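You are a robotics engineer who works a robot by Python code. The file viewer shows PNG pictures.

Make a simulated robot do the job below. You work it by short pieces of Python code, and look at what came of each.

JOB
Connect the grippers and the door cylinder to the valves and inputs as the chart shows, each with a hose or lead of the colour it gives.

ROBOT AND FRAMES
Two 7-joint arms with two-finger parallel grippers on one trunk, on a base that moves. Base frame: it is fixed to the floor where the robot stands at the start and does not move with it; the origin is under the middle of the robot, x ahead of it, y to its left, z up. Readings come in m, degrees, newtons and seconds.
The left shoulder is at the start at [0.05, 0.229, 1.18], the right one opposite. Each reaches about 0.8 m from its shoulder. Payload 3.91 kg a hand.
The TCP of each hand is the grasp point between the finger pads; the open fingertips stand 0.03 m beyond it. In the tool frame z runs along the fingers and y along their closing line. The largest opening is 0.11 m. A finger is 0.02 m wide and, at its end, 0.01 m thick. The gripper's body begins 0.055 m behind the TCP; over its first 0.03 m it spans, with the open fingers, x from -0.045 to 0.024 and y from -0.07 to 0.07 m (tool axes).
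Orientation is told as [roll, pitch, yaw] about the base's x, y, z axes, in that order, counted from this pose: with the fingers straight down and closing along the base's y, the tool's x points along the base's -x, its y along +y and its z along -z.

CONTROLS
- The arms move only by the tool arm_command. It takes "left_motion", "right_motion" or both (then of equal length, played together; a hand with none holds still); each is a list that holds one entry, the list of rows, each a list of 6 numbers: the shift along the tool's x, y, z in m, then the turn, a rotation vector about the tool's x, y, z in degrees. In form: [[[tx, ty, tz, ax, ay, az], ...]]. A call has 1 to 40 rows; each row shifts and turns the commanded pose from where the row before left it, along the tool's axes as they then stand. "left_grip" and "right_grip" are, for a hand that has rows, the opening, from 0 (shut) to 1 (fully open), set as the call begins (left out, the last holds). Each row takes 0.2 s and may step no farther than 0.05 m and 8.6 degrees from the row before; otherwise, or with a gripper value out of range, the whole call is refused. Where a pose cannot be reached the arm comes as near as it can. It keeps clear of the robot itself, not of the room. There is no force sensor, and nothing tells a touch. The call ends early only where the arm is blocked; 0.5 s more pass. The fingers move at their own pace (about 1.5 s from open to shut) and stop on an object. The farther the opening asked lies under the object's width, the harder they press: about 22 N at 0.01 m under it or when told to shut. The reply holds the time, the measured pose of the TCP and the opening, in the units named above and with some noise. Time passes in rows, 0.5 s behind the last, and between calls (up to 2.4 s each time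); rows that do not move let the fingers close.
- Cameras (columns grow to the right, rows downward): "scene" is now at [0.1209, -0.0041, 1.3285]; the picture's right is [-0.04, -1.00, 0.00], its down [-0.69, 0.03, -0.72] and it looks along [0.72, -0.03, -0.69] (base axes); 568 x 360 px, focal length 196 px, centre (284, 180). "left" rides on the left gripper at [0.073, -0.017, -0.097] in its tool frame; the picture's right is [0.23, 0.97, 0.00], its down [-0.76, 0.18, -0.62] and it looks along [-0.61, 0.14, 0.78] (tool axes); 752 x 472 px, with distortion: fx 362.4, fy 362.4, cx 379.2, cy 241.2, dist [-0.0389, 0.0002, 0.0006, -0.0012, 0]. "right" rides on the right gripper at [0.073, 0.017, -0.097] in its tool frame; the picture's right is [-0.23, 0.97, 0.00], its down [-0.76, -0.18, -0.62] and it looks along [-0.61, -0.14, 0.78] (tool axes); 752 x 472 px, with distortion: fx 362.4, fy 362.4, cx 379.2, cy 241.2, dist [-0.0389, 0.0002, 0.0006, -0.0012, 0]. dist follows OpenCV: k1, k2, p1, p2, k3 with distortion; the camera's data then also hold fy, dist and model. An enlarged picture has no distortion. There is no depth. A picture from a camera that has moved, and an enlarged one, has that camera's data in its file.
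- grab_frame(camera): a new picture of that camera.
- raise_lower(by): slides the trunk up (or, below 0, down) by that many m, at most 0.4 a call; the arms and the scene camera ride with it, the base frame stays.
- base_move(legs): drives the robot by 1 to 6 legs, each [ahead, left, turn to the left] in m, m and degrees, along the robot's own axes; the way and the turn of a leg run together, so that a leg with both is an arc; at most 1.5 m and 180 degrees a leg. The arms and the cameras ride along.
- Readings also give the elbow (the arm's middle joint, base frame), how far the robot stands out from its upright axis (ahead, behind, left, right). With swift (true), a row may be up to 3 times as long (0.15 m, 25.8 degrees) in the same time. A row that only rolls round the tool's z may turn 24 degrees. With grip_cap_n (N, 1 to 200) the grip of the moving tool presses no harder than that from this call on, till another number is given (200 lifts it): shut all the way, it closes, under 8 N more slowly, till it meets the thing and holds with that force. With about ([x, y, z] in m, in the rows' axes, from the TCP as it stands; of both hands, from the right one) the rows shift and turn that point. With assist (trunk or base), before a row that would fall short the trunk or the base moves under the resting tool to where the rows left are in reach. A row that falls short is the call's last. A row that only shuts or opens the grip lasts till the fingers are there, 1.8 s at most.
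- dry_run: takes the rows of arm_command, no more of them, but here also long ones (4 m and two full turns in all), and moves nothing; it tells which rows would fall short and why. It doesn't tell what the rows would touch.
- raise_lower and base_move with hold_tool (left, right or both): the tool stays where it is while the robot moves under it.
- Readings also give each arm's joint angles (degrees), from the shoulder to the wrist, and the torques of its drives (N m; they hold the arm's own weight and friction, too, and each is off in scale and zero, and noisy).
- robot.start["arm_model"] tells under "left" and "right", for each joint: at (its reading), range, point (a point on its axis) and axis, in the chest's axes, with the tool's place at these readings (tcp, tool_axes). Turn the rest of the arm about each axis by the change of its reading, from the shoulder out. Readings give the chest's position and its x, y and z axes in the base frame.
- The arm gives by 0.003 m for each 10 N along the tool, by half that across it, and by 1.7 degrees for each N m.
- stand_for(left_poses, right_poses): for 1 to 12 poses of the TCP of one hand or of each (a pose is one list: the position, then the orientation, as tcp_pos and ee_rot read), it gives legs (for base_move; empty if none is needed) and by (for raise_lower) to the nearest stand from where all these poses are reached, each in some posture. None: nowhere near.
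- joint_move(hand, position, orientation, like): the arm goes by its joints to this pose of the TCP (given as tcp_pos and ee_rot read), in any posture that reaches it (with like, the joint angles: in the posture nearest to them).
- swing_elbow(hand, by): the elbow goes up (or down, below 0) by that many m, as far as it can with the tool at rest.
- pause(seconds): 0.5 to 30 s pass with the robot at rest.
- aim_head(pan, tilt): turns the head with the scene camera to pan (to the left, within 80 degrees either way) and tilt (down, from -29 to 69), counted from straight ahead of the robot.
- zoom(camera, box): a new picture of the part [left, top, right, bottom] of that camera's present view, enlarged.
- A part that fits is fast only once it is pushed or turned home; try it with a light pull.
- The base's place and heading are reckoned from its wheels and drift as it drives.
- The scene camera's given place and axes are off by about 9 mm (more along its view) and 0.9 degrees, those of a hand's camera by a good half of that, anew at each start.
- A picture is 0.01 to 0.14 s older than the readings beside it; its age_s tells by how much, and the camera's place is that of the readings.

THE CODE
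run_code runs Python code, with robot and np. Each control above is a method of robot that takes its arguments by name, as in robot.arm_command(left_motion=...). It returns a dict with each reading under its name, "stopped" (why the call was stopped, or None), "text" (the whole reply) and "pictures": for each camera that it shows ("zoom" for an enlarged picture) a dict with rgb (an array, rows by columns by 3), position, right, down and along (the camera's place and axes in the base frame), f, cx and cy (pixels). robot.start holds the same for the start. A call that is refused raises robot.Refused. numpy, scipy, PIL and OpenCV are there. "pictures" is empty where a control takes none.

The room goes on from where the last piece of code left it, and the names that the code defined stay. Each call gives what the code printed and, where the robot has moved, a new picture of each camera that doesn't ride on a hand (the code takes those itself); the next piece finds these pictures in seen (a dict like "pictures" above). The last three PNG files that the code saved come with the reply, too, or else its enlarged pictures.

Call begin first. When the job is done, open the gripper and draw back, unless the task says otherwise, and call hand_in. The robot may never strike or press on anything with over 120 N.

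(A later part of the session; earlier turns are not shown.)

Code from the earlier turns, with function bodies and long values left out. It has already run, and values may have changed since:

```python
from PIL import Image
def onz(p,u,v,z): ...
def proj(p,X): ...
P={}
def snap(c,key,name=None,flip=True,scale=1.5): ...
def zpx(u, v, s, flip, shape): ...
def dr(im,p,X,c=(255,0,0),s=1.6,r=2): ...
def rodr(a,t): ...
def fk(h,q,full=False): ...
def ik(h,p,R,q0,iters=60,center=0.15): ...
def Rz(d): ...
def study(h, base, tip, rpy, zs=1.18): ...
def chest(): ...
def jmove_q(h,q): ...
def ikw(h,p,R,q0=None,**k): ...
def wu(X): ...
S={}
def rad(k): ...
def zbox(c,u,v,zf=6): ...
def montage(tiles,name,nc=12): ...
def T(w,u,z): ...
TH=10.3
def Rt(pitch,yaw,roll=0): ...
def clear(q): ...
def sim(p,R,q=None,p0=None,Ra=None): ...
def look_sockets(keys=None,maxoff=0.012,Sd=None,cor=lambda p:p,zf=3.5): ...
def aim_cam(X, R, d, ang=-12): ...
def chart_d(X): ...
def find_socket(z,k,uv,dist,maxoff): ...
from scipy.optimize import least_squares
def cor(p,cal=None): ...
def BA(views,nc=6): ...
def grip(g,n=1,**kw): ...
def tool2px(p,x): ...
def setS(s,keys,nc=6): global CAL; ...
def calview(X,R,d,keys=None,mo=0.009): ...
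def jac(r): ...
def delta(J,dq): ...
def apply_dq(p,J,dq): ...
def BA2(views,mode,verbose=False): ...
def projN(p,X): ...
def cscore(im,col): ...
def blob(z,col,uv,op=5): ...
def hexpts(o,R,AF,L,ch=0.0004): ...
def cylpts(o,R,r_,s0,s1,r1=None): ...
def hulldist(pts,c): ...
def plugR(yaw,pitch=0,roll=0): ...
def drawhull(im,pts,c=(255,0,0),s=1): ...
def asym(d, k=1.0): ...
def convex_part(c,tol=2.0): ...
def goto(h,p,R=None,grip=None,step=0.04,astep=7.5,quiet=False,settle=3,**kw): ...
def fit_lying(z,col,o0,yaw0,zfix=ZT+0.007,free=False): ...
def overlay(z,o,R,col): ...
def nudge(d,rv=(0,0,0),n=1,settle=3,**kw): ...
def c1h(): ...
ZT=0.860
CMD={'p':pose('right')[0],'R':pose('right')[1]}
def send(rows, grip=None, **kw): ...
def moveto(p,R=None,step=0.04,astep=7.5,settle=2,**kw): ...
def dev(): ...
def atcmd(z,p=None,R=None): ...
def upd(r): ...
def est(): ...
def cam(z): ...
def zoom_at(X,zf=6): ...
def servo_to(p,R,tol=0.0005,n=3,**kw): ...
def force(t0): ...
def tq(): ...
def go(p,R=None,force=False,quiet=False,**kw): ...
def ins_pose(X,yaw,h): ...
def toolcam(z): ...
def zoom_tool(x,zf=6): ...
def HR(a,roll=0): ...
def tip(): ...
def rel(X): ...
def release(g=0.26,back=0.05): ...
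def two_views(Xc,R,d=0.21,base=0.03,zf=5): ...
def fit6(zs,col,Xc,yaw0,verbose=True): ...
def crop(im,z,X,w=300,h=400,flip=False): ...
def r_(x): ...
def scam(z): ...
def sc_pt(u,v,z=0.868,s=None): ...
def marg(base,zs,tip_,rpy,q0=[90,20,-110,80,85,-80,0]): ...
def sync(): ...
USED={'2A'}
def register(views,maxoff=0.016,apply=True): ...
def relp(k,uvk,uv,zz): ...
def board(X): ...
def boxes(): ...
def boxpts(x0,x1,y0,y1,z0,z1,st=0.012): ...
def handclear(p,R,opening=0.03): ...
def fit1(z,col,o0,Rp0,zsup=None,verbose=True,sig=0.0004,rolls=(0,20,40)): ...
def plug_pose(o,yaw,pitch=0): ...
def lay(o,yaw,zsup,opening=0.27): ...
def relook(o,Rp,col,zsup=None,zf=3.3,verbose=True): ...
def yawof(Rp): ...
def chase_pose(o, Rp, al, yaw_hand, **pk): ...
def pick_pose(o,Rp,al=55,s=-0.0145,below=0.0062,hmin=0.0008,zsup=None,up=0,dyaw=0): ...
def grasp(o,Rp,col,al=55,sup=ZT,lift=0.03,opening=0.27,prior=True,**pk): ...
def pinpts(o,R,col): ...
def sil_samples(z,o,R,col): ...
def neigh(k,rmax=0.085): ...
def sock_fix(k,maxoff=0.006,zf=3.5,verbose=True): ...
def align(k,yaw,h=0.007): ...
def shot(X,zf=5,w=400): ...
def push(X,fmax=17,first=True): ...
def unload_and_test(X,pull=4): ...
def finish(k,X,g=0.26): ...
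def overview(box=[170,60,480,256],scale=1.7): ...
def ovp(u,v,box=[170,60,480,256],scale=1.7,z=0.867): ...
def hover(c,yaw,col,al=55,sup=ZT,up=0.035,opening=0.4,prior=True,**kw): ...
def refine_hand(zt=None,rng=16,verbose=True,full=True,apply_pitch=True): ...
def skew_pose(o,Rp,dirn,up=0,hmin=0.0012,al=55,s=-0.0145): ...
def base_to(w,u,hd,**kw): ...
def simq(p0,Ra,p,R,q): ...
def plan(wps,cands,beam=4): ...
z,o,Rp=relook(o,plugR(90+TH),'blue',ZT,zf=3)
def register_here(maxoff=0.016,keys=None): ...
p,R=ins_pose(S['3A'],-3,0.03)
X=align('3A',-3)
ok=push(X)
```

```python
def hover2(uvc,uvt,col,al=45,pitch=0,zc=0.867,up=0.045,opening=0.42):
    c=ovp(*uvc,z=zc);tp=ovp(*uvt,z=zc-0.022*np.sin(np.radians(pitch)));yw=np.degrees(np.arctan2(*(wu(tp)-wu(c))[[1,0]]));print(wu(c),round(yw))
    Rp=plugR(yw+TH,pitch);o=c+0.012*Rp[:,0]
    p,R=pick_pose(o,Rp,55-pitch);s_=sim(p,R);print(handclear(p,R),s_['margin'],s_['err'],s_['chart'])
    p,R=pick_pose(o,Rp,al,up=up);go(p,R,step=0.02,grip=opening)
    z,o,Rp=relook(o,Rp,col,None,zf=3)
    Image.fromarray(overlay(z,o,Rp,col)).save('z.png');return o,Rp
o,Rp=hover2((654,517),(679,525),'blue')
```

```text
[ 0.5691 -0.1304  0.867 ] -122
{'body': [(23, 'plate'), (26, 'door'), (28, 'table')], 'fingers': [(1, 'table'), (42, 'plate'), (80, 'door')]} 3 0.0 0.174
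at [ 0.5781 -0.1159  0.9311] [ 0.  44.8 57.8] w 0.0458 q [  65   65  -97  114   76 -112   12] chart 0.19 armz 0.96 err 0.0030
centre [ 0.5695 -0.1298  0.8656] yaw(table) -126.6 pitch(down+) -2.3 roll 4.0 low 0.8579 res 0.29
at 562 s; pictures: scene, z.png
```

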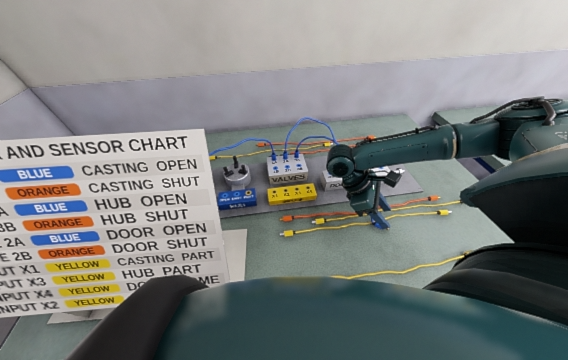

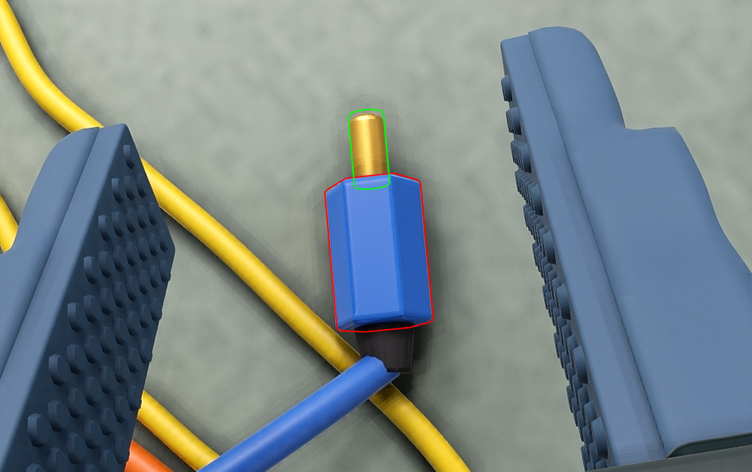

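```python
z,o,Rp=relook(o,Rp,'blue',ZT,zf=3)
p,R=pick_pose(o,Rp,50,s=-0.002,up=0.012);go(p,R,step=0.01,astep=4,grip=0.2)
z,o,Rp=relook(o,Rp,'blue',ZT,zf=3);ims=[z['rgb'][:,130:620]]
t0=tq();p,R=pick_pose(o,Rp,50,s=-0.002,hmin=0.0012);servo_to(p,R,n=2,step=0.004);print(wu(force(t0)).round(1))
send([[0]*6],grip=0.4);send([[0]*6],grip=0.62);send([[0]*6]*2)
moveto(CMD['p']-0.008*Rp[:,0]*[1,1,0],step=0.004)
send([[0]*6],grip=0.3);moveto(CMD['p']+[0,0,0.008])
z,o,Rp=relook(o,Rp,'blue',ZT,zf=3);ims.append(overlay(z,o,Rp,'blue')[:,130:620]);montage(ims,'m.png')
```

```text
centre [ 0.5695 -0.1293  0.8684] yaw(table) -127.4 pitch(down+) -7.7 roll -2.1 low 0.8598 res 0.30
at [ 0.5705 -0.1242  0.902 ] [ 0.2 49.6 53. ] w 0.022 q [  63   62 -100  106   78 -110   14] chart 0.20 armz 0.92 err 0.0026
centre [ 0.5691 -0.1297  0.8666] yaw(table) -126.3 pitch(down+) 0.0 roll -1.9 low 0.8595 res 0.49
[0.5 0.1 0.1]
centre [ 0.5688 -0.13    0.8669] yaw(table) -126.5 pitch(down+) 0.7 roll -0.0 low 0.8598 res 0.29
at 570 s; pictures: scene, m.png
```

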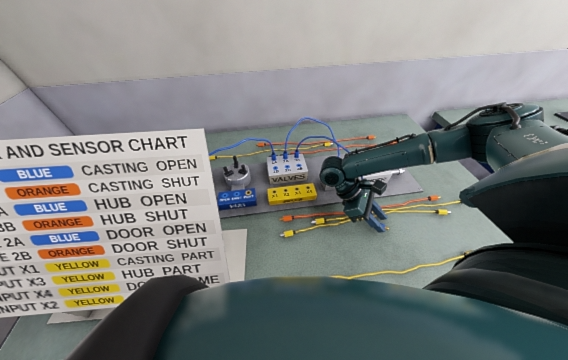

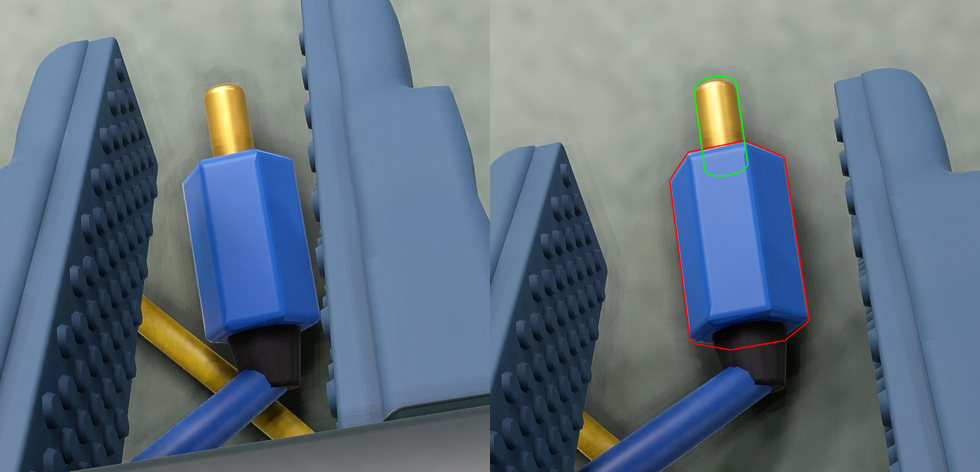

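```python
grasp(o,Rp,'blue',al=52,opening=0.23);im1=refine_hand(apply_pitch=False)
go(T(0.61,-0.08,1.0),Rt(25,50),step=0.015,quiet=True)
go(T(0.68,0.05,1.10),Rt(-15,60),step=0.02,quiet=True)
p,R=ins_pose(S['hO'],70,0.035)
go(T(0.74,0.2,1.07),R,step=0.02)
go(T(0.735,0.275,1.02),R,step=0.015,quiet=True)
go(p,R,step=0.015)
im2=refine_hand(apply_pitch=False)
overview()
```

```text
centre [ 0.5689 -0.1302  0.8659] yaw(table) -126.9 pitch(down+) 0.1 roll -0.7 low 0.8588 res 0.34
in tool [-4.6  0.9 28. ] [0.614 0.006 0.789] F [-0.6 -0.4 -0.9] C1h 0.4
width 0.015
in-hand shift along 0.40 lateral -0.23 mm, pitch 0 roll -1 score 11.7 [ 3.  -0.2 37.8] lean 37.9
at [0.7386 0.2003 1.0691] [  0.4 -37.9  69.8] w 0.015 q [ 82  51 -86 109  82 -51   5] chart 0.07 armz 1.10 err 0.0017
at [0.7242 0.283  0.973 ] [  0.4 -37.9  69.7] w 0.015 q [ 74  35 -93  99  65 -43  17] chart 0.03 armz 1.01 err 0.0040
in-hand shift along 0.07 lateral 0.09 mm, pitch 0 roll 1 score 11.4 [ 3.  -0.1 37.8] lean 37.9
at 587 s; pictures: scene, m.png, ov.png
```

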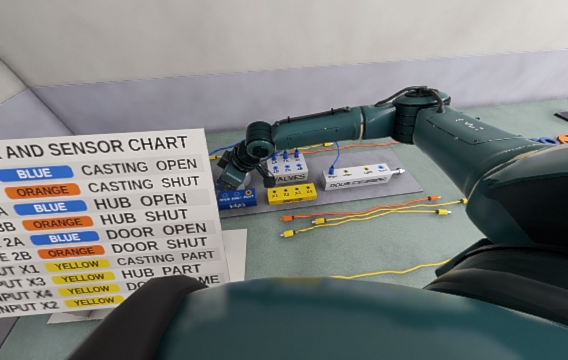

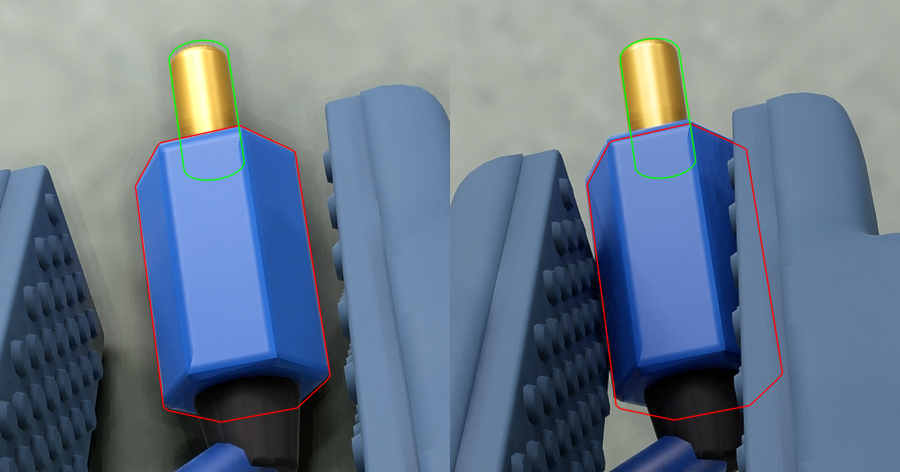

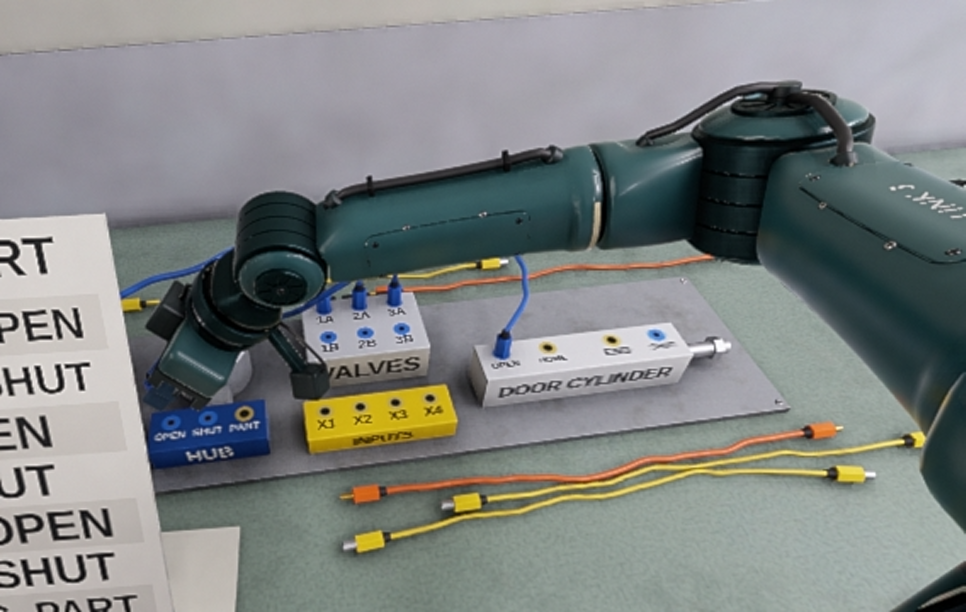

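```python
snap('right','v',scale=1)
X=align('hO',70);ok=push(X);print(ok)
```

```text
{'body': [(15, 'chucks'), (52, 'inputs'), (61, 'hubcast')], 'fingers': [(1, 'hubcast'), (11, 'chucks'), (32, 'plate')]}
seen ['hO', 'hS'] shift [0.  0.4 0.1] res 0.02 tip-socket [-1.   0.7 15.8]
seen ['hO', 'hS'] shift [-0.3  0.8  0. ] res 0.01 tip-socket [0.6 1.4 7.2]
seen ['hO', 'hS'] shift [0.3 0.7 0.5] res 0.05 tip-socket [ 0.1 -0.6  7.1]
seen ['hO', 'hS'] shift [0.1 0.7 0.5] res 0.05 tip-socket [ 0.2 -0.7  7.1]
seen ['hO', 'hS'] shift [0.2 0.4 0.2] res 0.02 tip-socket [0.5 0.4 7. ]
depth/force -0.3/2 1.2/1 1.8/3 3.8/4 5.0/5 5.7/6 6.7/9 7.0/11 9.6/11 11.4/10 13.5/13 12.0/16 11.8/18 F [-5.2 -4.3 17.9] rel [  1.    0.5 -11.8] w 0.015
True
at 602 s; pictures: scene, v.png, m.png
```

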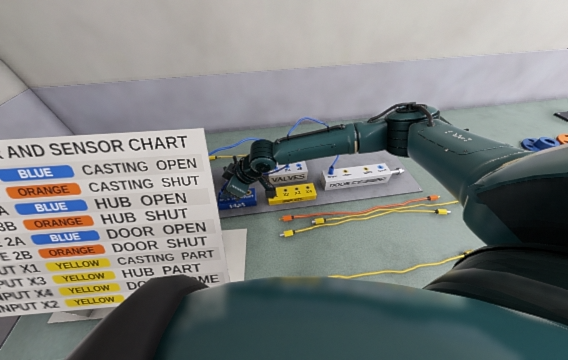

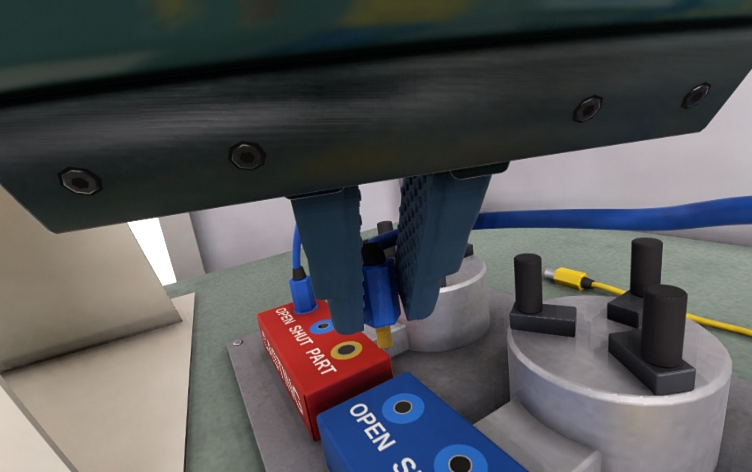

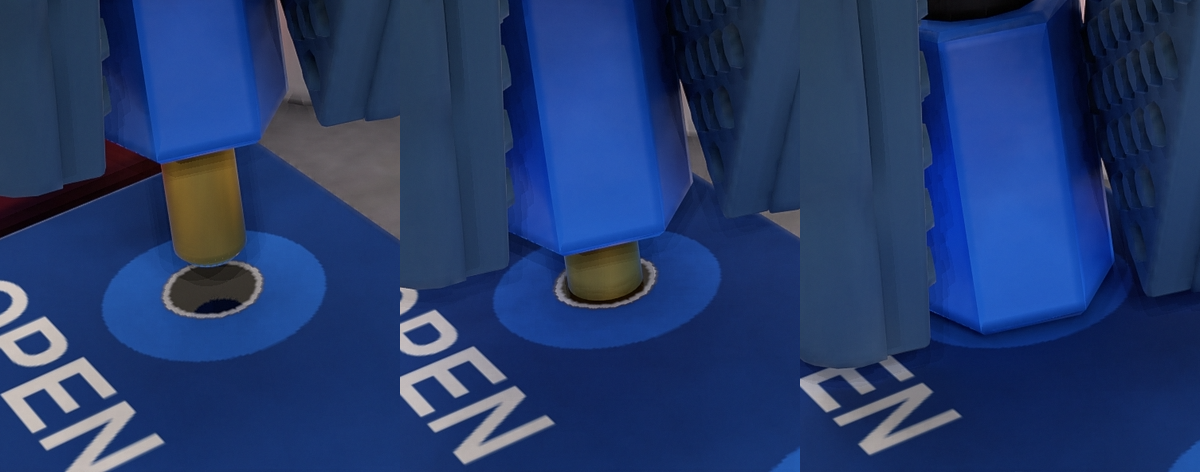

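```python
finish('hO',X,0.26)
go(T(0.69,0.18,1.0),step=0.015)
go(T(0.62,0.05,1.04),Rt(-20,50),step=0.025,quiet=True)
go(T(0.60,-0.15,1.10),Rt(-20,20),step=0.03,quiet=True)
overview()
```

```text
pull test 12.4/11 11.8/5 10.9/1 11.1/-3 11.4/-4 HELD
at [0.6894 0.1825 0.9976] [ -0.2 -37.8  70. ] w 0.029 q [ 74  56 -92 118  67 -44  14] chart 0.05 armz 1.03 err 0.0035
at 618 s; pictures: scene, z.png, ov.png
```

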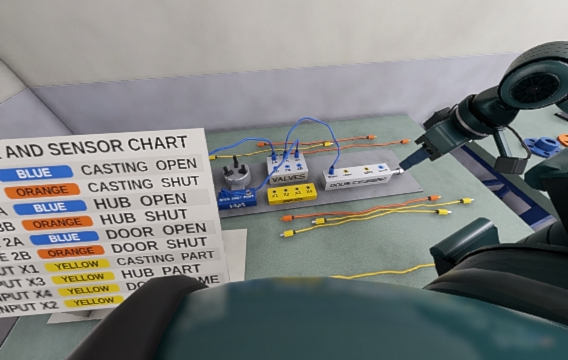

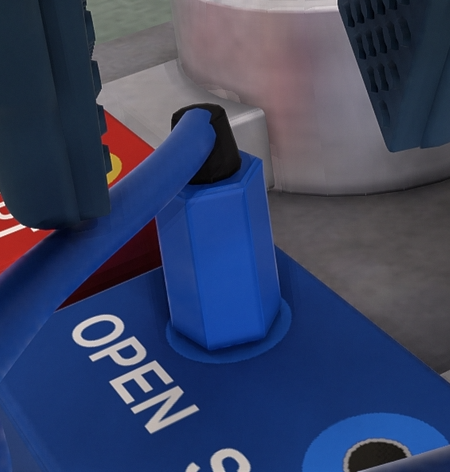

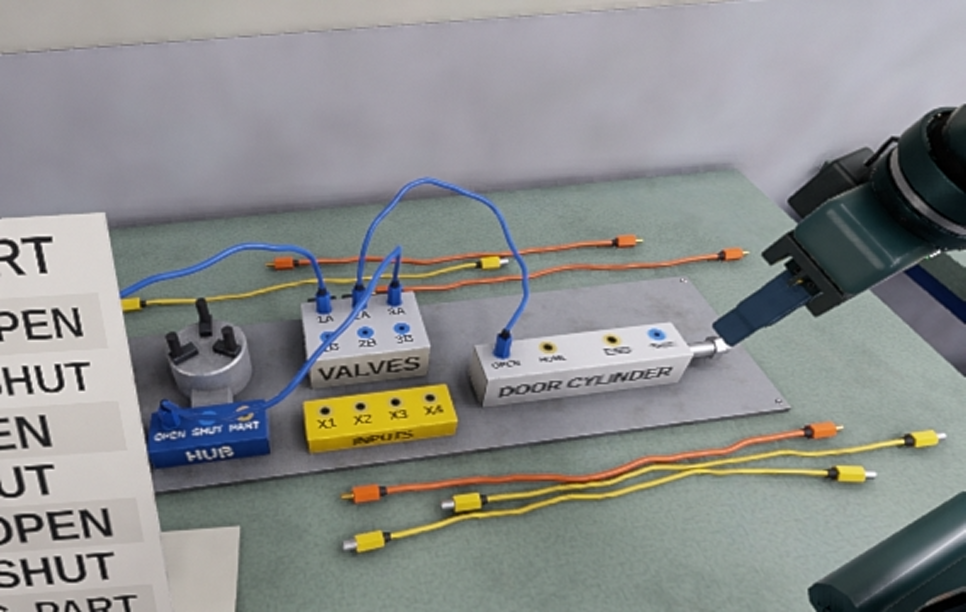

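```python
go(T(0.66,0.10,1.08),Rt(-5,55),step=0.03,grip=1)
snap('right','v1',scale=1)
go(T(0.66,0.14,1.10),Rt(0,-10),step=0.03)
snap('right','v2',scale=1)
```

```text
at [0.659  0.1009 1.0778] [ 0.5 -5.2 54.7] w 0.1101 q [ 87  55 -83 120  89 -90  27] chart 0.08 armz 1.14 err 0.0026
at [0.6594 0.1411 1.0973] [  0.2  -0.  -10. ] w 0.1101 q [ 91  44 -84 113  93 -95  96] chart 0.05 armz 1.16 err 0.0030
at 622 s; pictures: scene, v1.png, v2.png
```

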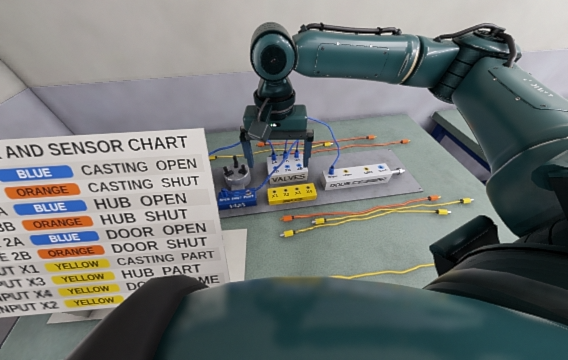

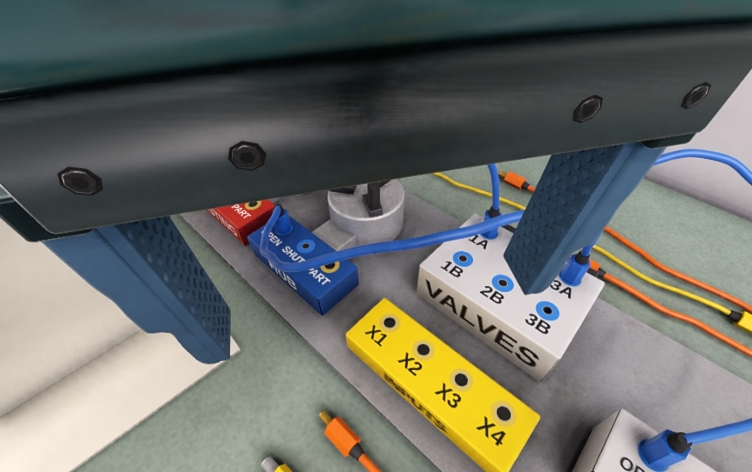

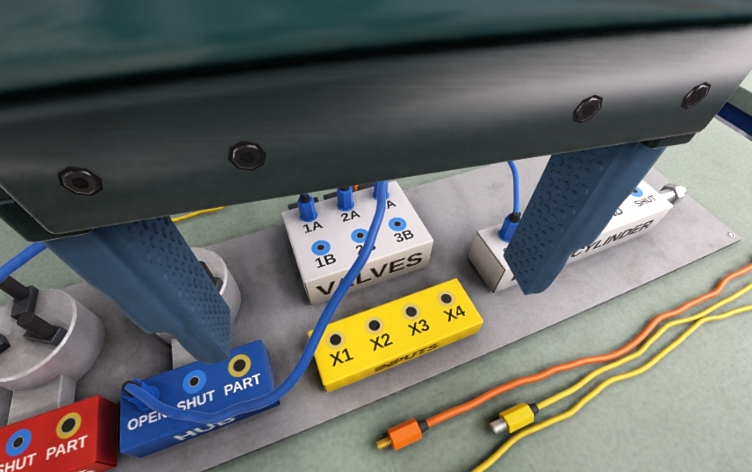

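```python
def curve3d(pa,ca,pb,cb,zr=(0.865,1.12)):
    cb=np.array(cb,float);dense=np.vstack([np.linspace(a,b,30) for a,b in zip(cb[:-1],cb[1:])]);out=[]
    for uv in ca:
        best=min((np.linalg.norm(dense-proj(pb,X_),axis=1).min(),tuple(X_)) for X_ in [onz(pa,*uv,z_) for z_ in np.arange(*zr,0.002)])
        out.append(np.array(best[1]));print(uv,wu(out[-1]),round(best[0],1))
    return out
fl=lambda L:[(751-u,471-v) for u,v in L]
pv1=cor(P['v1']);pv2=cor(P['v2'])
cv=curve3d(pv2,fl([(378,220),(362,255),(335,300),(310,352),(288,385),(255,405),(210,416),(170,410)]),pv1,fl([(580,215),(520,217),(470,231),(420,243),(370,249),(330,256),(300,266),(278,266),(265,248),(272,220),(280,207)]),zr=(0.89,1.08))
```

```text
(373, 251) [0.7328 0.1102 1.022 ] 0.2
(389, 216) [0.7164 0.1276 1.016 ] 0.7
(416, 171) [0.7    0.1511 1.006 ] 0.8
(441, 119) [0.6799 0.1733 0.998 ] 0.8
(463, 86) [0.6711 0.1899 0.988 ] 0.4
(496, 66) [0.6737 0.2121 0.97  ] 0.1
(541, 55) [0.6824 0.2414 0.956 ] 0.2
(581, 61) [0.7029 0.2718 0.936 ] 0.5
at 622 s; pictures: none, as the robot has not moved
```

```python
G=T(0.672,0.198,0.982);R=Rt(-10,90)
pg=G-0.016*R[:,2]
go(T(0.68,0.13,1.09),R,step=0.025,grip=0.33,quiet=True)
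go(pg+[0,0,0.04],R,step=0.015);ims=[zoom_tool(np.array([0,0,0.035]),2)['rgb'][::-1,::-1][:,130:620]]
go(pg,R,step=0.01);ims.append(zoom_tool(np.array([0,0,0.035]),2)['rgb'][::-1,::-1][:,130:620])
montage(ims,'m.png')
```

```text
at [0.6733 0.1957 1.0355] [  0.1 -10.3  89.9] w 0.0361 q [ 81  39 -85 108  85 -82  -6] chart 0.02 armz 1.09 err 0.0027
at [0.6732 0.196  0.9958] [  0.1 -10.3  89.9] w 0.0361 q [ 78  39 -88 107  81 -77  -6] chart 0.02 armz 1.05 err 0.0025
at 629 s; pictures: scene, m.png
```

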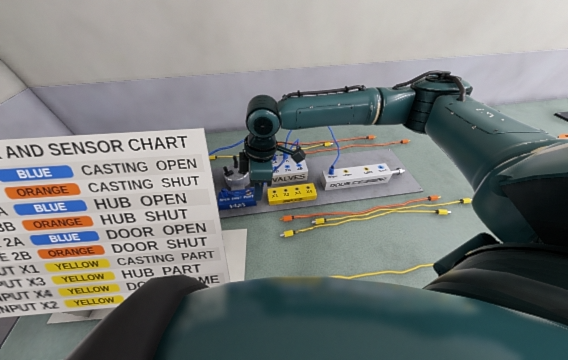

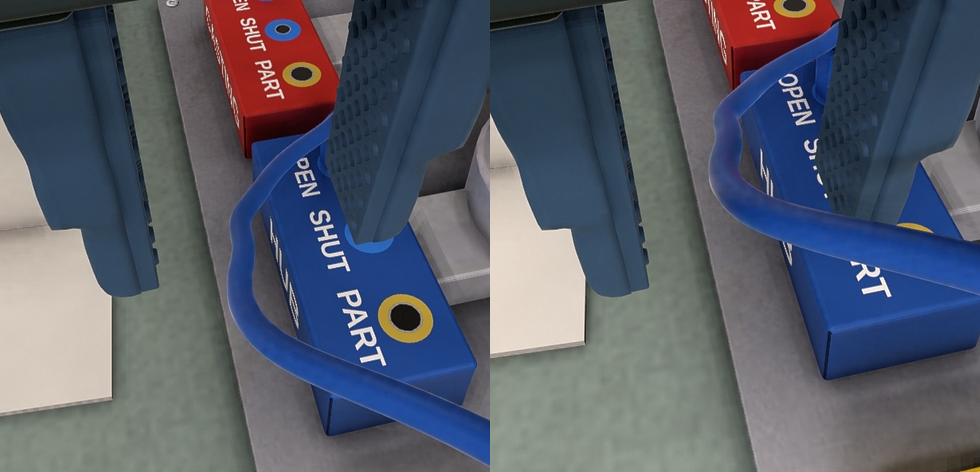

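```python
t0=tq();r=send([[0]*6],grip=0,grip_cap_n=3);r=send([[0]*6]*3);print(r['right_gripper_width'])
for g_ in[(0.69,0.20,1.02),(0.725,0.21,1.05),(0.77,0.225,1.06),(0.805,0.24,1.05)]:
    r=moveto(T(*g_)-0.016*CMD['R'][:,2],step=0.01);print(r['right_gripper_width'],(dev()[0]*1000).round(1))
snap('right','v1',scale=1);overview()
```

```text
0.0062
0.0063 [ 1.2  1.5 -3. ]
0.006 [-1.6  2.8 -4.9]
0.006 [-0.9  2.6 -5.2]
0.0062 [-3.5  1.3 -4.5]
at 639 s; pictures: scene, v1.png, ov.png
```

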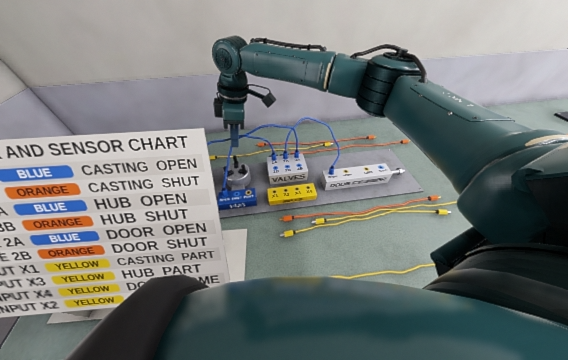

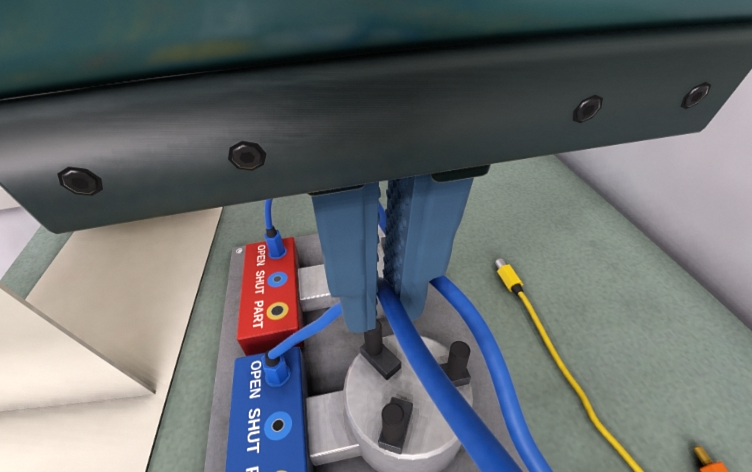

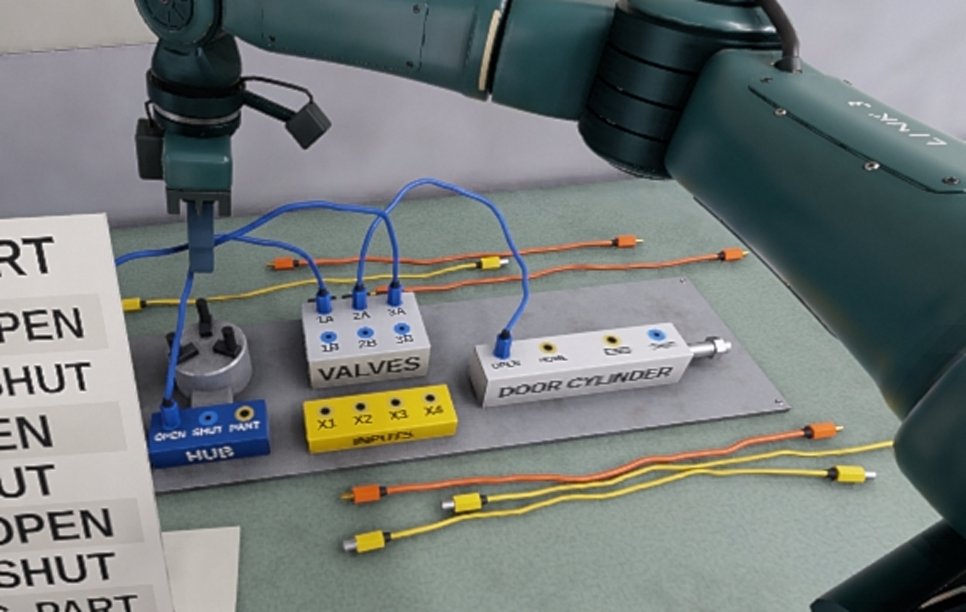

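```python
for g_ in[(0.82,0.25,1.02),(0.84,0.255,0.995)]:
    r=moveto(T(*g_)-0.016*CMD['R'][:,2],step=0.01);print(r['right_gripper_width'],(dev()[0]*1000).round(1))
send([[0]*6],grip=0.2,grip_cap_n=200);send([[0]*6]*2)
go(T(0.835,0.25,1.09),step=0.012)
go(T(0.78,0.20,1.15),Rt(-15,80),step=0.02,quiet=True)
go(T(0.62,0.0,1.14),Rt(-15,40),step=0.03,quiet=True)
go(T(0.60,-0.12,1.10),Rt(-10,10),step=0.03,quiet=True)
overview()
```

```text
0.006 [ 0.1  0.9 -1.1]
0.0059 [-0.2 -0.2 -1.1]
at [0.833  0.2499 1.0888] [  0.1 -10.3  89.9] w 0.022 q [ 89  17 -82  56  90 -87 -36] chart 0.14 armz 1.15 err 0.0023
at 650 s; pictures: scene, ov.png
```

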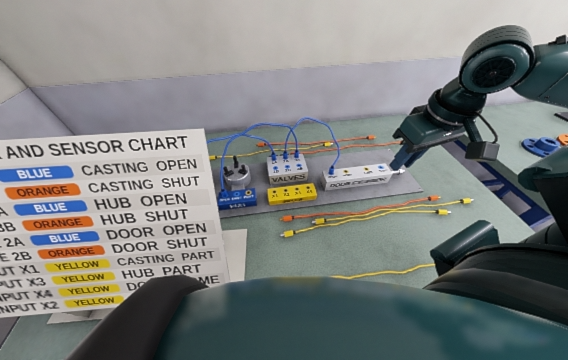

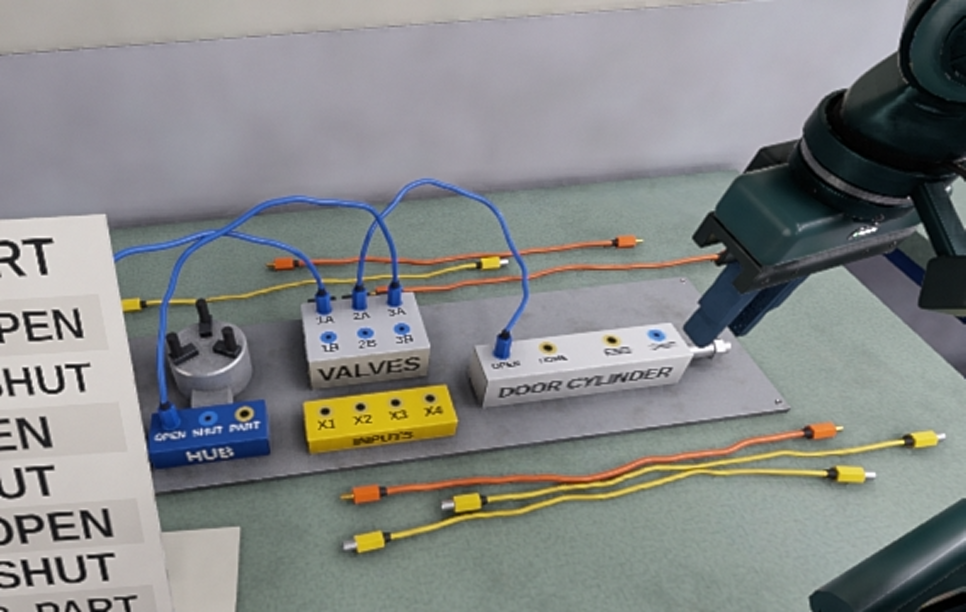

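```python
c=ovp(366,494);Rp=plugR(90+TH);o=c+0.012*Rp[:,0];print(wu(c))
for al in(55,52,50): print(al,handclear(*pick_pose(o,Rp,al),0.025))
go(T(0.60,0.04,1.0),Rt(45,-80),step=0.03,quiet=True)
o,Rp=hover(c,90,'orange',al=52,up=0.03,opening=0.3)
print(fit1(zoom_at(o-0.01*Rp[:,0],4),'orange',o,Rp)[0])
```

```text
[0.6395 0.1254 0.867 ]
55 {'body': [(1, 'inputs'), (21, 'door'), (21, 'plate')], 'fingers': [(1, 'plate'), (1, 'table'), (25, 'inputs')]}
52 {'body': [(5, 'inputs'), (26, 'door'), (26, 'plate')], 'fingers': [(1, 'plate'), (1, 'table'), (25, 'inputs')]}
50 {'body': [(8, 'inputs'), (29, 'plate'), (30, 'door')], 'fingers': [(1, 'plate'), (1, 'table'), (25, 'inputs')]}
at [0.6376 0.1073 0.9164] [ -0.3  52.2 -90.3] w 0.0329 q [ 60  69 -99 111 125 -22 106] chart 0.10 armz 0.93 err 0.0028
centre [0.6392 0.1256 0.8671] yaw(table) 88.6 pitch(down+) 1.2 roll -0.3 low 0.8598 res 0.27
centre [0.6391 0.1258 0.8663] yaw(table) 88.6 pitch(down+) 1.0 roll -0.9 low 0.8590 res 0.29
[0.60445397 0.24990584 0.86609539]
at 655 s; pictures: scene, z.png
```

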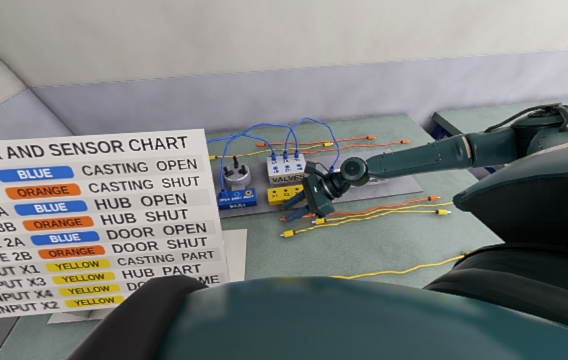

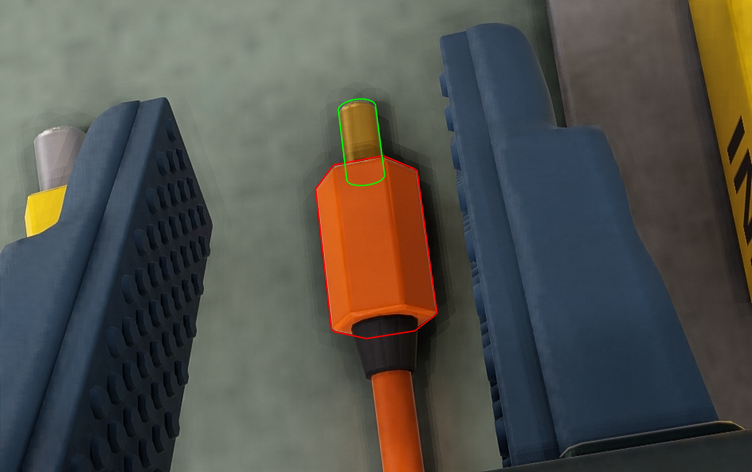

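```python
grasp(o,Rp,'orange',al=52,opening=0.22,hmin=0.0012);im1=refine_hand(apply_pitch=False)
go(T(0.61,0.10,1.0),step=0.02,quiet=True)
wps=[(0.56,0.0,1.12),(0.53,-0.10,1.25),(0.52,-0.15,1.345)]
res_=plan(wps,[[(55,-90),(65,-100),(70,-115)],[(70,-90),(80,-110),(85,-125)],[(80,-90),(90,-110),(90,-130),(100,-120),(90,-140)]]);print(res_[0])
if res_[0][0]>1:
    for pos,c in zip(wps,res_[0][1]): go(T(*pos),Rt(*c),step=0.012,astep=3)
    upd(robot.pause(seconds=2))
```

```text
centre [0.6396 0.1253 0.8662] yaw(table) 88.7 pitch(down+) 1.0 roll -1.4 low 0.8589 res 0.50
in tool [-3.4  0.4 28.9] [0.602 0.004 0.799] F [-0.4 -2.7  3.6] C1h 0.4
width 0.015
in-hand shift along -0.47 lateral -0.26 mm, pitch 1 roll -1 score 11.0 [ 3.5 -0.3 38.1] lean 37.0
(np.float64(1.6), [(55, -90), (70, -90), (90, -130)], array([118., 145., -70., 131., 157., -62., 139.]))
at [0.5582 0.0011 1.1195] [  0.4  55.1 -89.8] w 0.015 q [ 85 112 -92 138 136 -52 112] chart 0.21 armz 1.13 err 0.0022
at [ 0.5286 -0.0981  1.2471] [  0.7  70.  -89.5] w 0.015 q [ 97 127 -80 124 162 -82 108] chart 0.29 armz 1.20 err 0.0037
at [ 0.5185 -0.149   1.3456] [-132.6   89.8   97.3] w 0.015 q [129 143 -72 131 148 -66 149] chart 0.29 armz 1.20 err 0.0019
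at 676 s; pictures: scene, m.png
```

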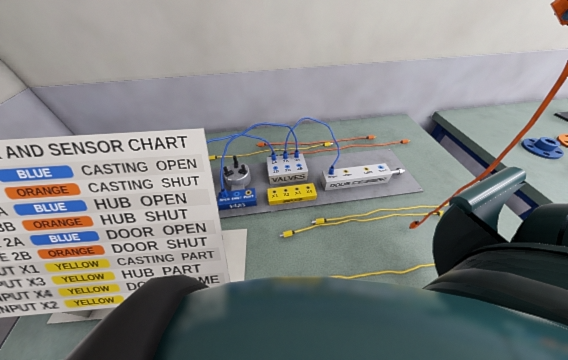

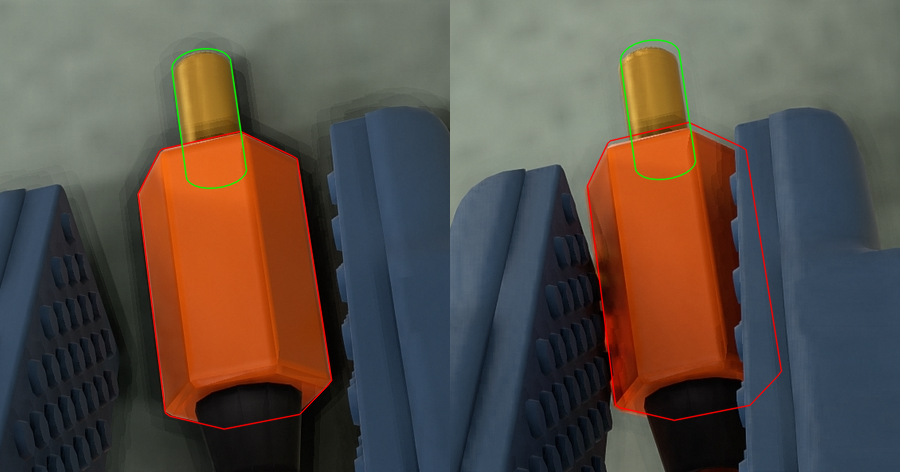

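```python
wps=[(0.53,-0.12,1.28),(0.58,0.0,1.21),(0.63,0.12,1.14)]
res_=plan(wps,[[(85,-125),(90,-120)],[(70,-100),(80,-110),(75,-90)],[(55,-90),(45,-85)]]);print(res_[0])
for pos,c in zip(wps,res_[0][1]): go(T(*pos),Rt(*c),step=0.012,astep=3)
go(T(0.67,0.12,1.11),Rt(0,-35),step=0.02,astep=6)
p,R=ins_pose(S['1B'],-2,0.03)
go(T(0.72,0.13,1.04),R,step=0.02,astep=6)
go(p,R,step=0.015)
im2=refine_hand(apply_pitch=False);overview()
```

```text
(np.float64(0.4), [(90, -120), (75, -90), (45, -85)], array([ 114.,   74., -112.,  126.,  122.,  -49.,  142.]))
!! None ['right hand out of reach, approached as far as the arm can: row 7 (row 7: joint 2 at its end (1 is at the shoulder); short by 0.01 m and 1.0 degrees)']
at [ 0.5268 -0.123   1.2861] [ -51.2   89.6 -172.4] w 0.015 q [146 146 -90 134 141 -76 147] chart 0.29 armz 1.14 err 0.0075
Traceback (most recent call last):
  File "code104", line 4, in <module>
    for pos,c in zip(wps,res_[0][1]): go(T(*pos),Rt(*c),step=0.012,astep=3)
                                      ~~^^^^^^^^^^^^^^^^^^^^^^^^^^^^^^^^^^^
  File "code36", line 12, in go
    if not r['ok']: raise Exception('move ended early')
                    ^^^^^^^^^^^^^^^^^^^^^^^^^^^^^^^^^^^
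Exception: move ended early
at 682 s; pictures: scene
```

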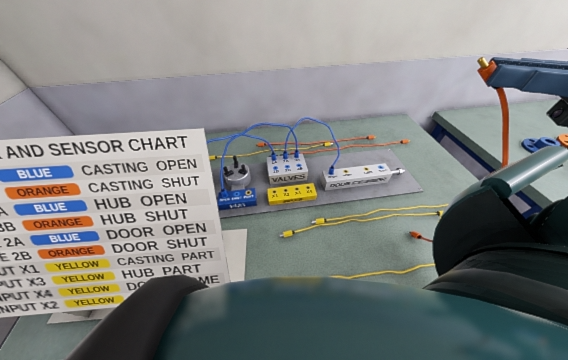

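```python
sync()
go(T(0.60,-0.07,1.25),Rt(80,-100),step=0.012,astep=3)
go(T(0.62,0.03,1.19),Rt(65,-90),step=0.012,astep=3)
go(T(0.64,0.12,1.14),Rt(45,-85),step=0.012,astep=3)
go(T(0.67,0.12,1.11),Rt(0,-35),step=0.02,astep=6)
p,R=ins_pose(S['1B'],-2,0.03)
go(T(0.72,0.13,1.04),R,step=0.02,astep=6)
go(p,R,step=0.015)
im2=refine_hand(apply_pitch=False);overview()
```

```text
at [ 0.6002 -0.0699  1.2522] [  2.   79.9 -98.4] w 0.015 q [ 150  126 -116  123  140  -76  133] chart 0.28 armz 1.05 err 0.0022
at [0.6209 0.0306 1.1898] [ -0.   64.9 -90.4] w 0.015 q [ 139  102 -130  127  138  -59  125] chart 0.18 armz 1.15 err 0.0011
at [0.642  0.1215 1.1405] [  0.3  45.2 -85.2] w 0.015 q [ 122   71 -121  124  126  -46  138] chart 0.09 armz 1.17 err 0.0026
at [0.6722 0.1206 1.1108] [  0.1  -0.1 -35.4] w 0.015 q [ 124   42 -123  112  110  -73  112] chart 0.04 armz 1.17 err 0.0024
at [0.7219 0.1315 1.0413] [ -0.  -37.2  -2. ] w 0.015 q [ 112   37 -127  123   54  -72  114] chart 0.05 armz 1.08 err 0.0028
at [0.7906 0.135  0.9889] [  0.  -37.1  -2.1] w 0.015 q [ 101   36 -125  106   49  -64  106] chart 0.07 armz 1.03 err 0.0028
in-hand shift along 0.01 lateral 0.16 mm, pitch 1 roll 0 score 11.5 [ 3.5 -0.1 38.1] lean 37.0
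at 697 s; pictures: scene, ov.png
```

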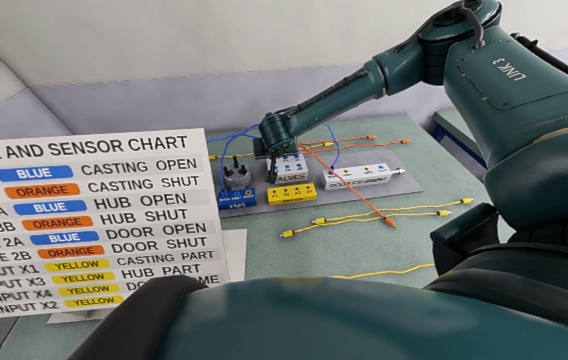

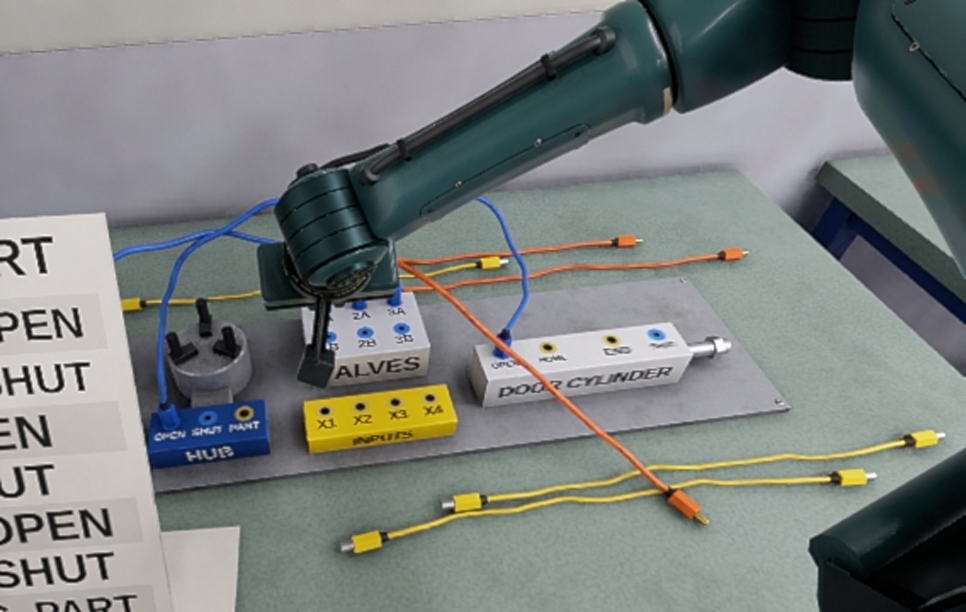

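```python
X=align('1B',-2);ok=push(X);print(ok)
```

```text
{'body': [(44, 'chucks'), (74, 'valves'), (79, 'hubcast')], 'fingers': [(2, 'valves'), (30, '1A'), (32, '2A')]}
seen ['1B', '2B', '3B'] shift [ 1.1 -0.  -0.8] res 0.2 tip-socket [-1.3 -0.  15.9]
seen ['1B', '2B', '3B'] shift [ 1.4 -0.  -0.2] res 0.2 tip-socket [ 0.1 -0.2  5.5]
depth/force -0.3/-1 1.5/0 3.4/2 4.2/3 6.9/5 7.0/7 7.6/8 8.1/10 10.4/9 12.6/9 12.7/11 12.1/16 11.8/19 F [-0.7 -6.  19.4] rel [ -0.9  -0.  -11.8] w 0.015
True
at 710 s; pictures: scene, m.png
```

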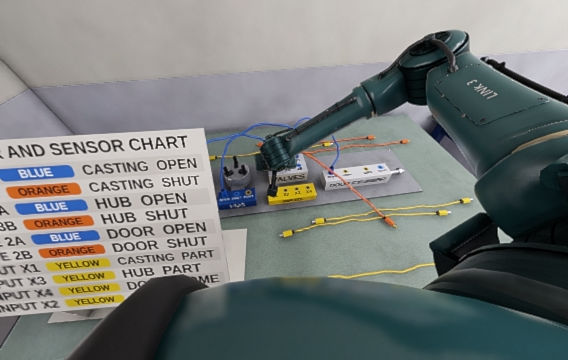

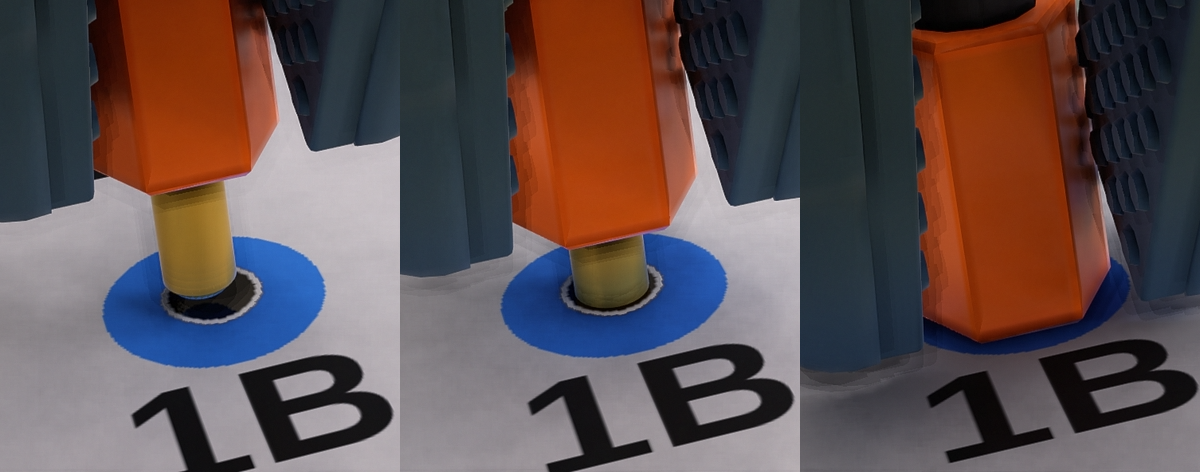

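```python
finish('1B',X,0.24)
go(T(0.70,0.125,1.06),step=0.02,quiet=True)
go(T(0.68,0.08,1.14),Rt(-10,10),step=0.025,quiet=True)
go(T(0.62,-0.14,1.12),Rt(10,40),step=0.025)
overview()
```

```text
pull test 12.5/11 12.6/2 12.2/1 12.0/-1 12.5/-2 12.3/-4 HELD
at [ 0.6204 -0.1393  1.1214] [ 0.   9.9 39.8] w 0.0269 q [ 122   91 -110  122   97 -110    8] chart 0.29 armz 1.18 err 0.0016
at 725 s; pictures: scene, z.png, ov.png
```

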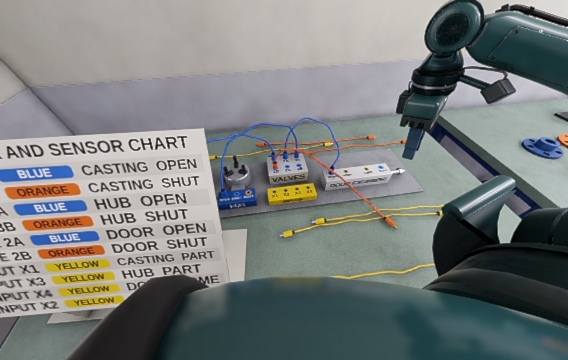

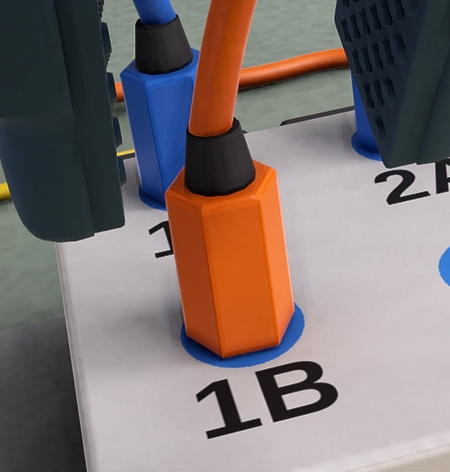

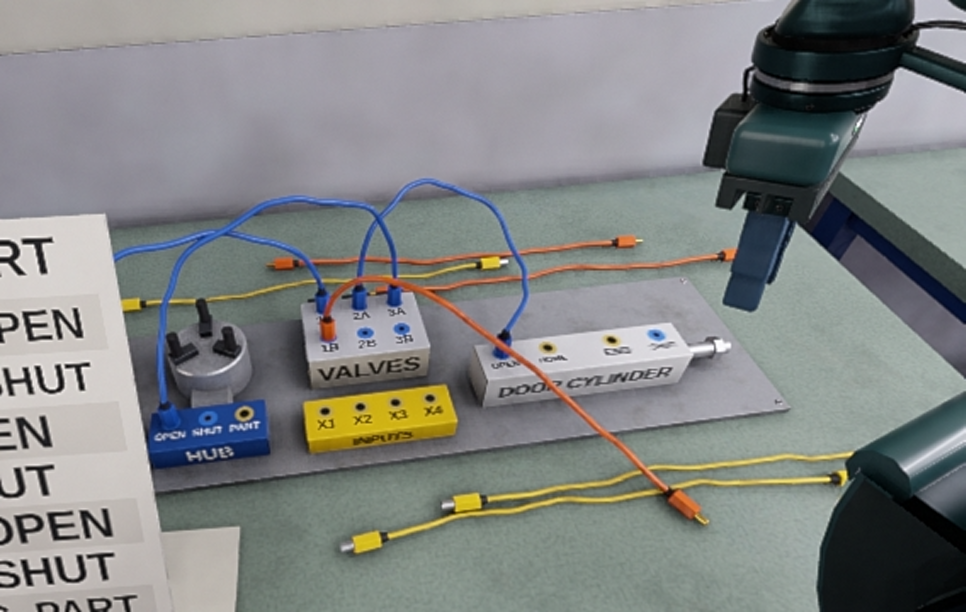

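```python
o,Rp=hover2((684,504),(706,522),'orange',al=42,pitch=5,zc=0.868)
```

```text
[ 0.5762 -0.1634  0.868 ] -150
{'body': [(13, 'door'), (24, 'dO'), (30, 'plate')], 'fingers': [(2, 'table'), (37, 'plate'), (61, 'door')]} 7 0.0 0.287
at [ 0.5907 -0.1549  0.9367] [-0.1 41.8 29.7] w 0.0459 q [  93   70 -127  103   96  -96   17] chart 0.29 armz 0.97 err 0.0014
centre [ 0.5739 -0.1641  0.8644] yaw(table) -155.1 pitch(down+) 1.5 roll 2.9 low 0.8569 res 0.34
at 728 s; pictures: scene, z.png
```

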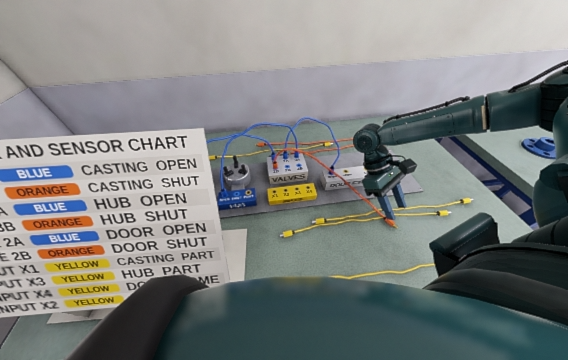

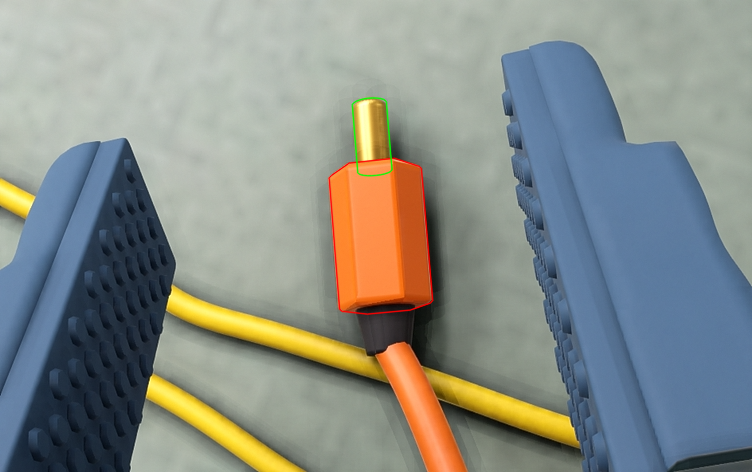

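```python
z,o,Rp=relook(o,Rp,'orange',ZT,zf=3)
for al in(48,50,52,54):
    p,R=pick_pose(o,Rp,al);s_=sim(p,R);print(al,handclear(p,R,0.026),s_['margin'],s_['err'])
p,R=pick_pose(o,Rp,51,up=0.016);go(p,R,step=0.01,astep=4,grip=0.33)
z,o,Rp=relook(o,Rp,'orange',ZT)
grasp(o,Rp,'orange',al=51,opening=0.24,hmin=0.0012);im1=refine_hand(apply_pitch=False)
```

```text
centre [ 0.5742 -0.1637  0.8666] yaw(table) -155.3 pitch(down+) 0.0 roll -1.4 low 0.8595 res 0.50
48 {'body': [(16, 'door'), (33, 'plate'), (34, 'dO')], 'fingers': [(1, 'table'), (40, 'plate'), (65, 'door')]} 19 0.0
50 {'body': [(12, 'door'), (27, 'dO'), (29, 'plate')], 'fingers': [(1, 'table'), (39, 'plate'), (63, 'door')]} 18 0.0
52 {'body': [(8, 'door'), (20, 'dO'), (26, 'plate')], 'fingers': [(1, 'table'), (37, 'plate'), (62, 'door')]} 17 0.0
54 {'body': [(6, 'door'), (14, 'dO'), (22, 'plate')], 'fingers': [(1, 'table'), (35, 'plate'), (60, 'door')]} 15 0.0
at [ 0.5939 -0.1541  0.9056] [-0.1 50.6 24.4] w 0.0359 q [  85   62 -128   90  104  -97   16] chart 0.29 armz 0.92 err 0.0033
centre [ 0.5742 -0.1639  0.8661] yaw(table) -155.0 pitch(down+) 2.1 roll -0.1 low 0.8587 res 0.45
centre [ 0.5735 -0.1649  0.8653] yaw(table) -155.2 pitch(down+) 1.6 roll -0.3 low 0.8580 res 0.43
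in tool [-5.1  0.1 30.5] [0.608 0.004 0.794] F [ 0.1  0.5 -0.1] C1h 1.8
width 0.0151
in-hand shift along 0.03 lateral -0.53 mm, pitch 1 roll -0 score 11.6 [ 2.2 -0.5 40.1] lean 37.5
at 735 s; pictures: scene, m.png
```

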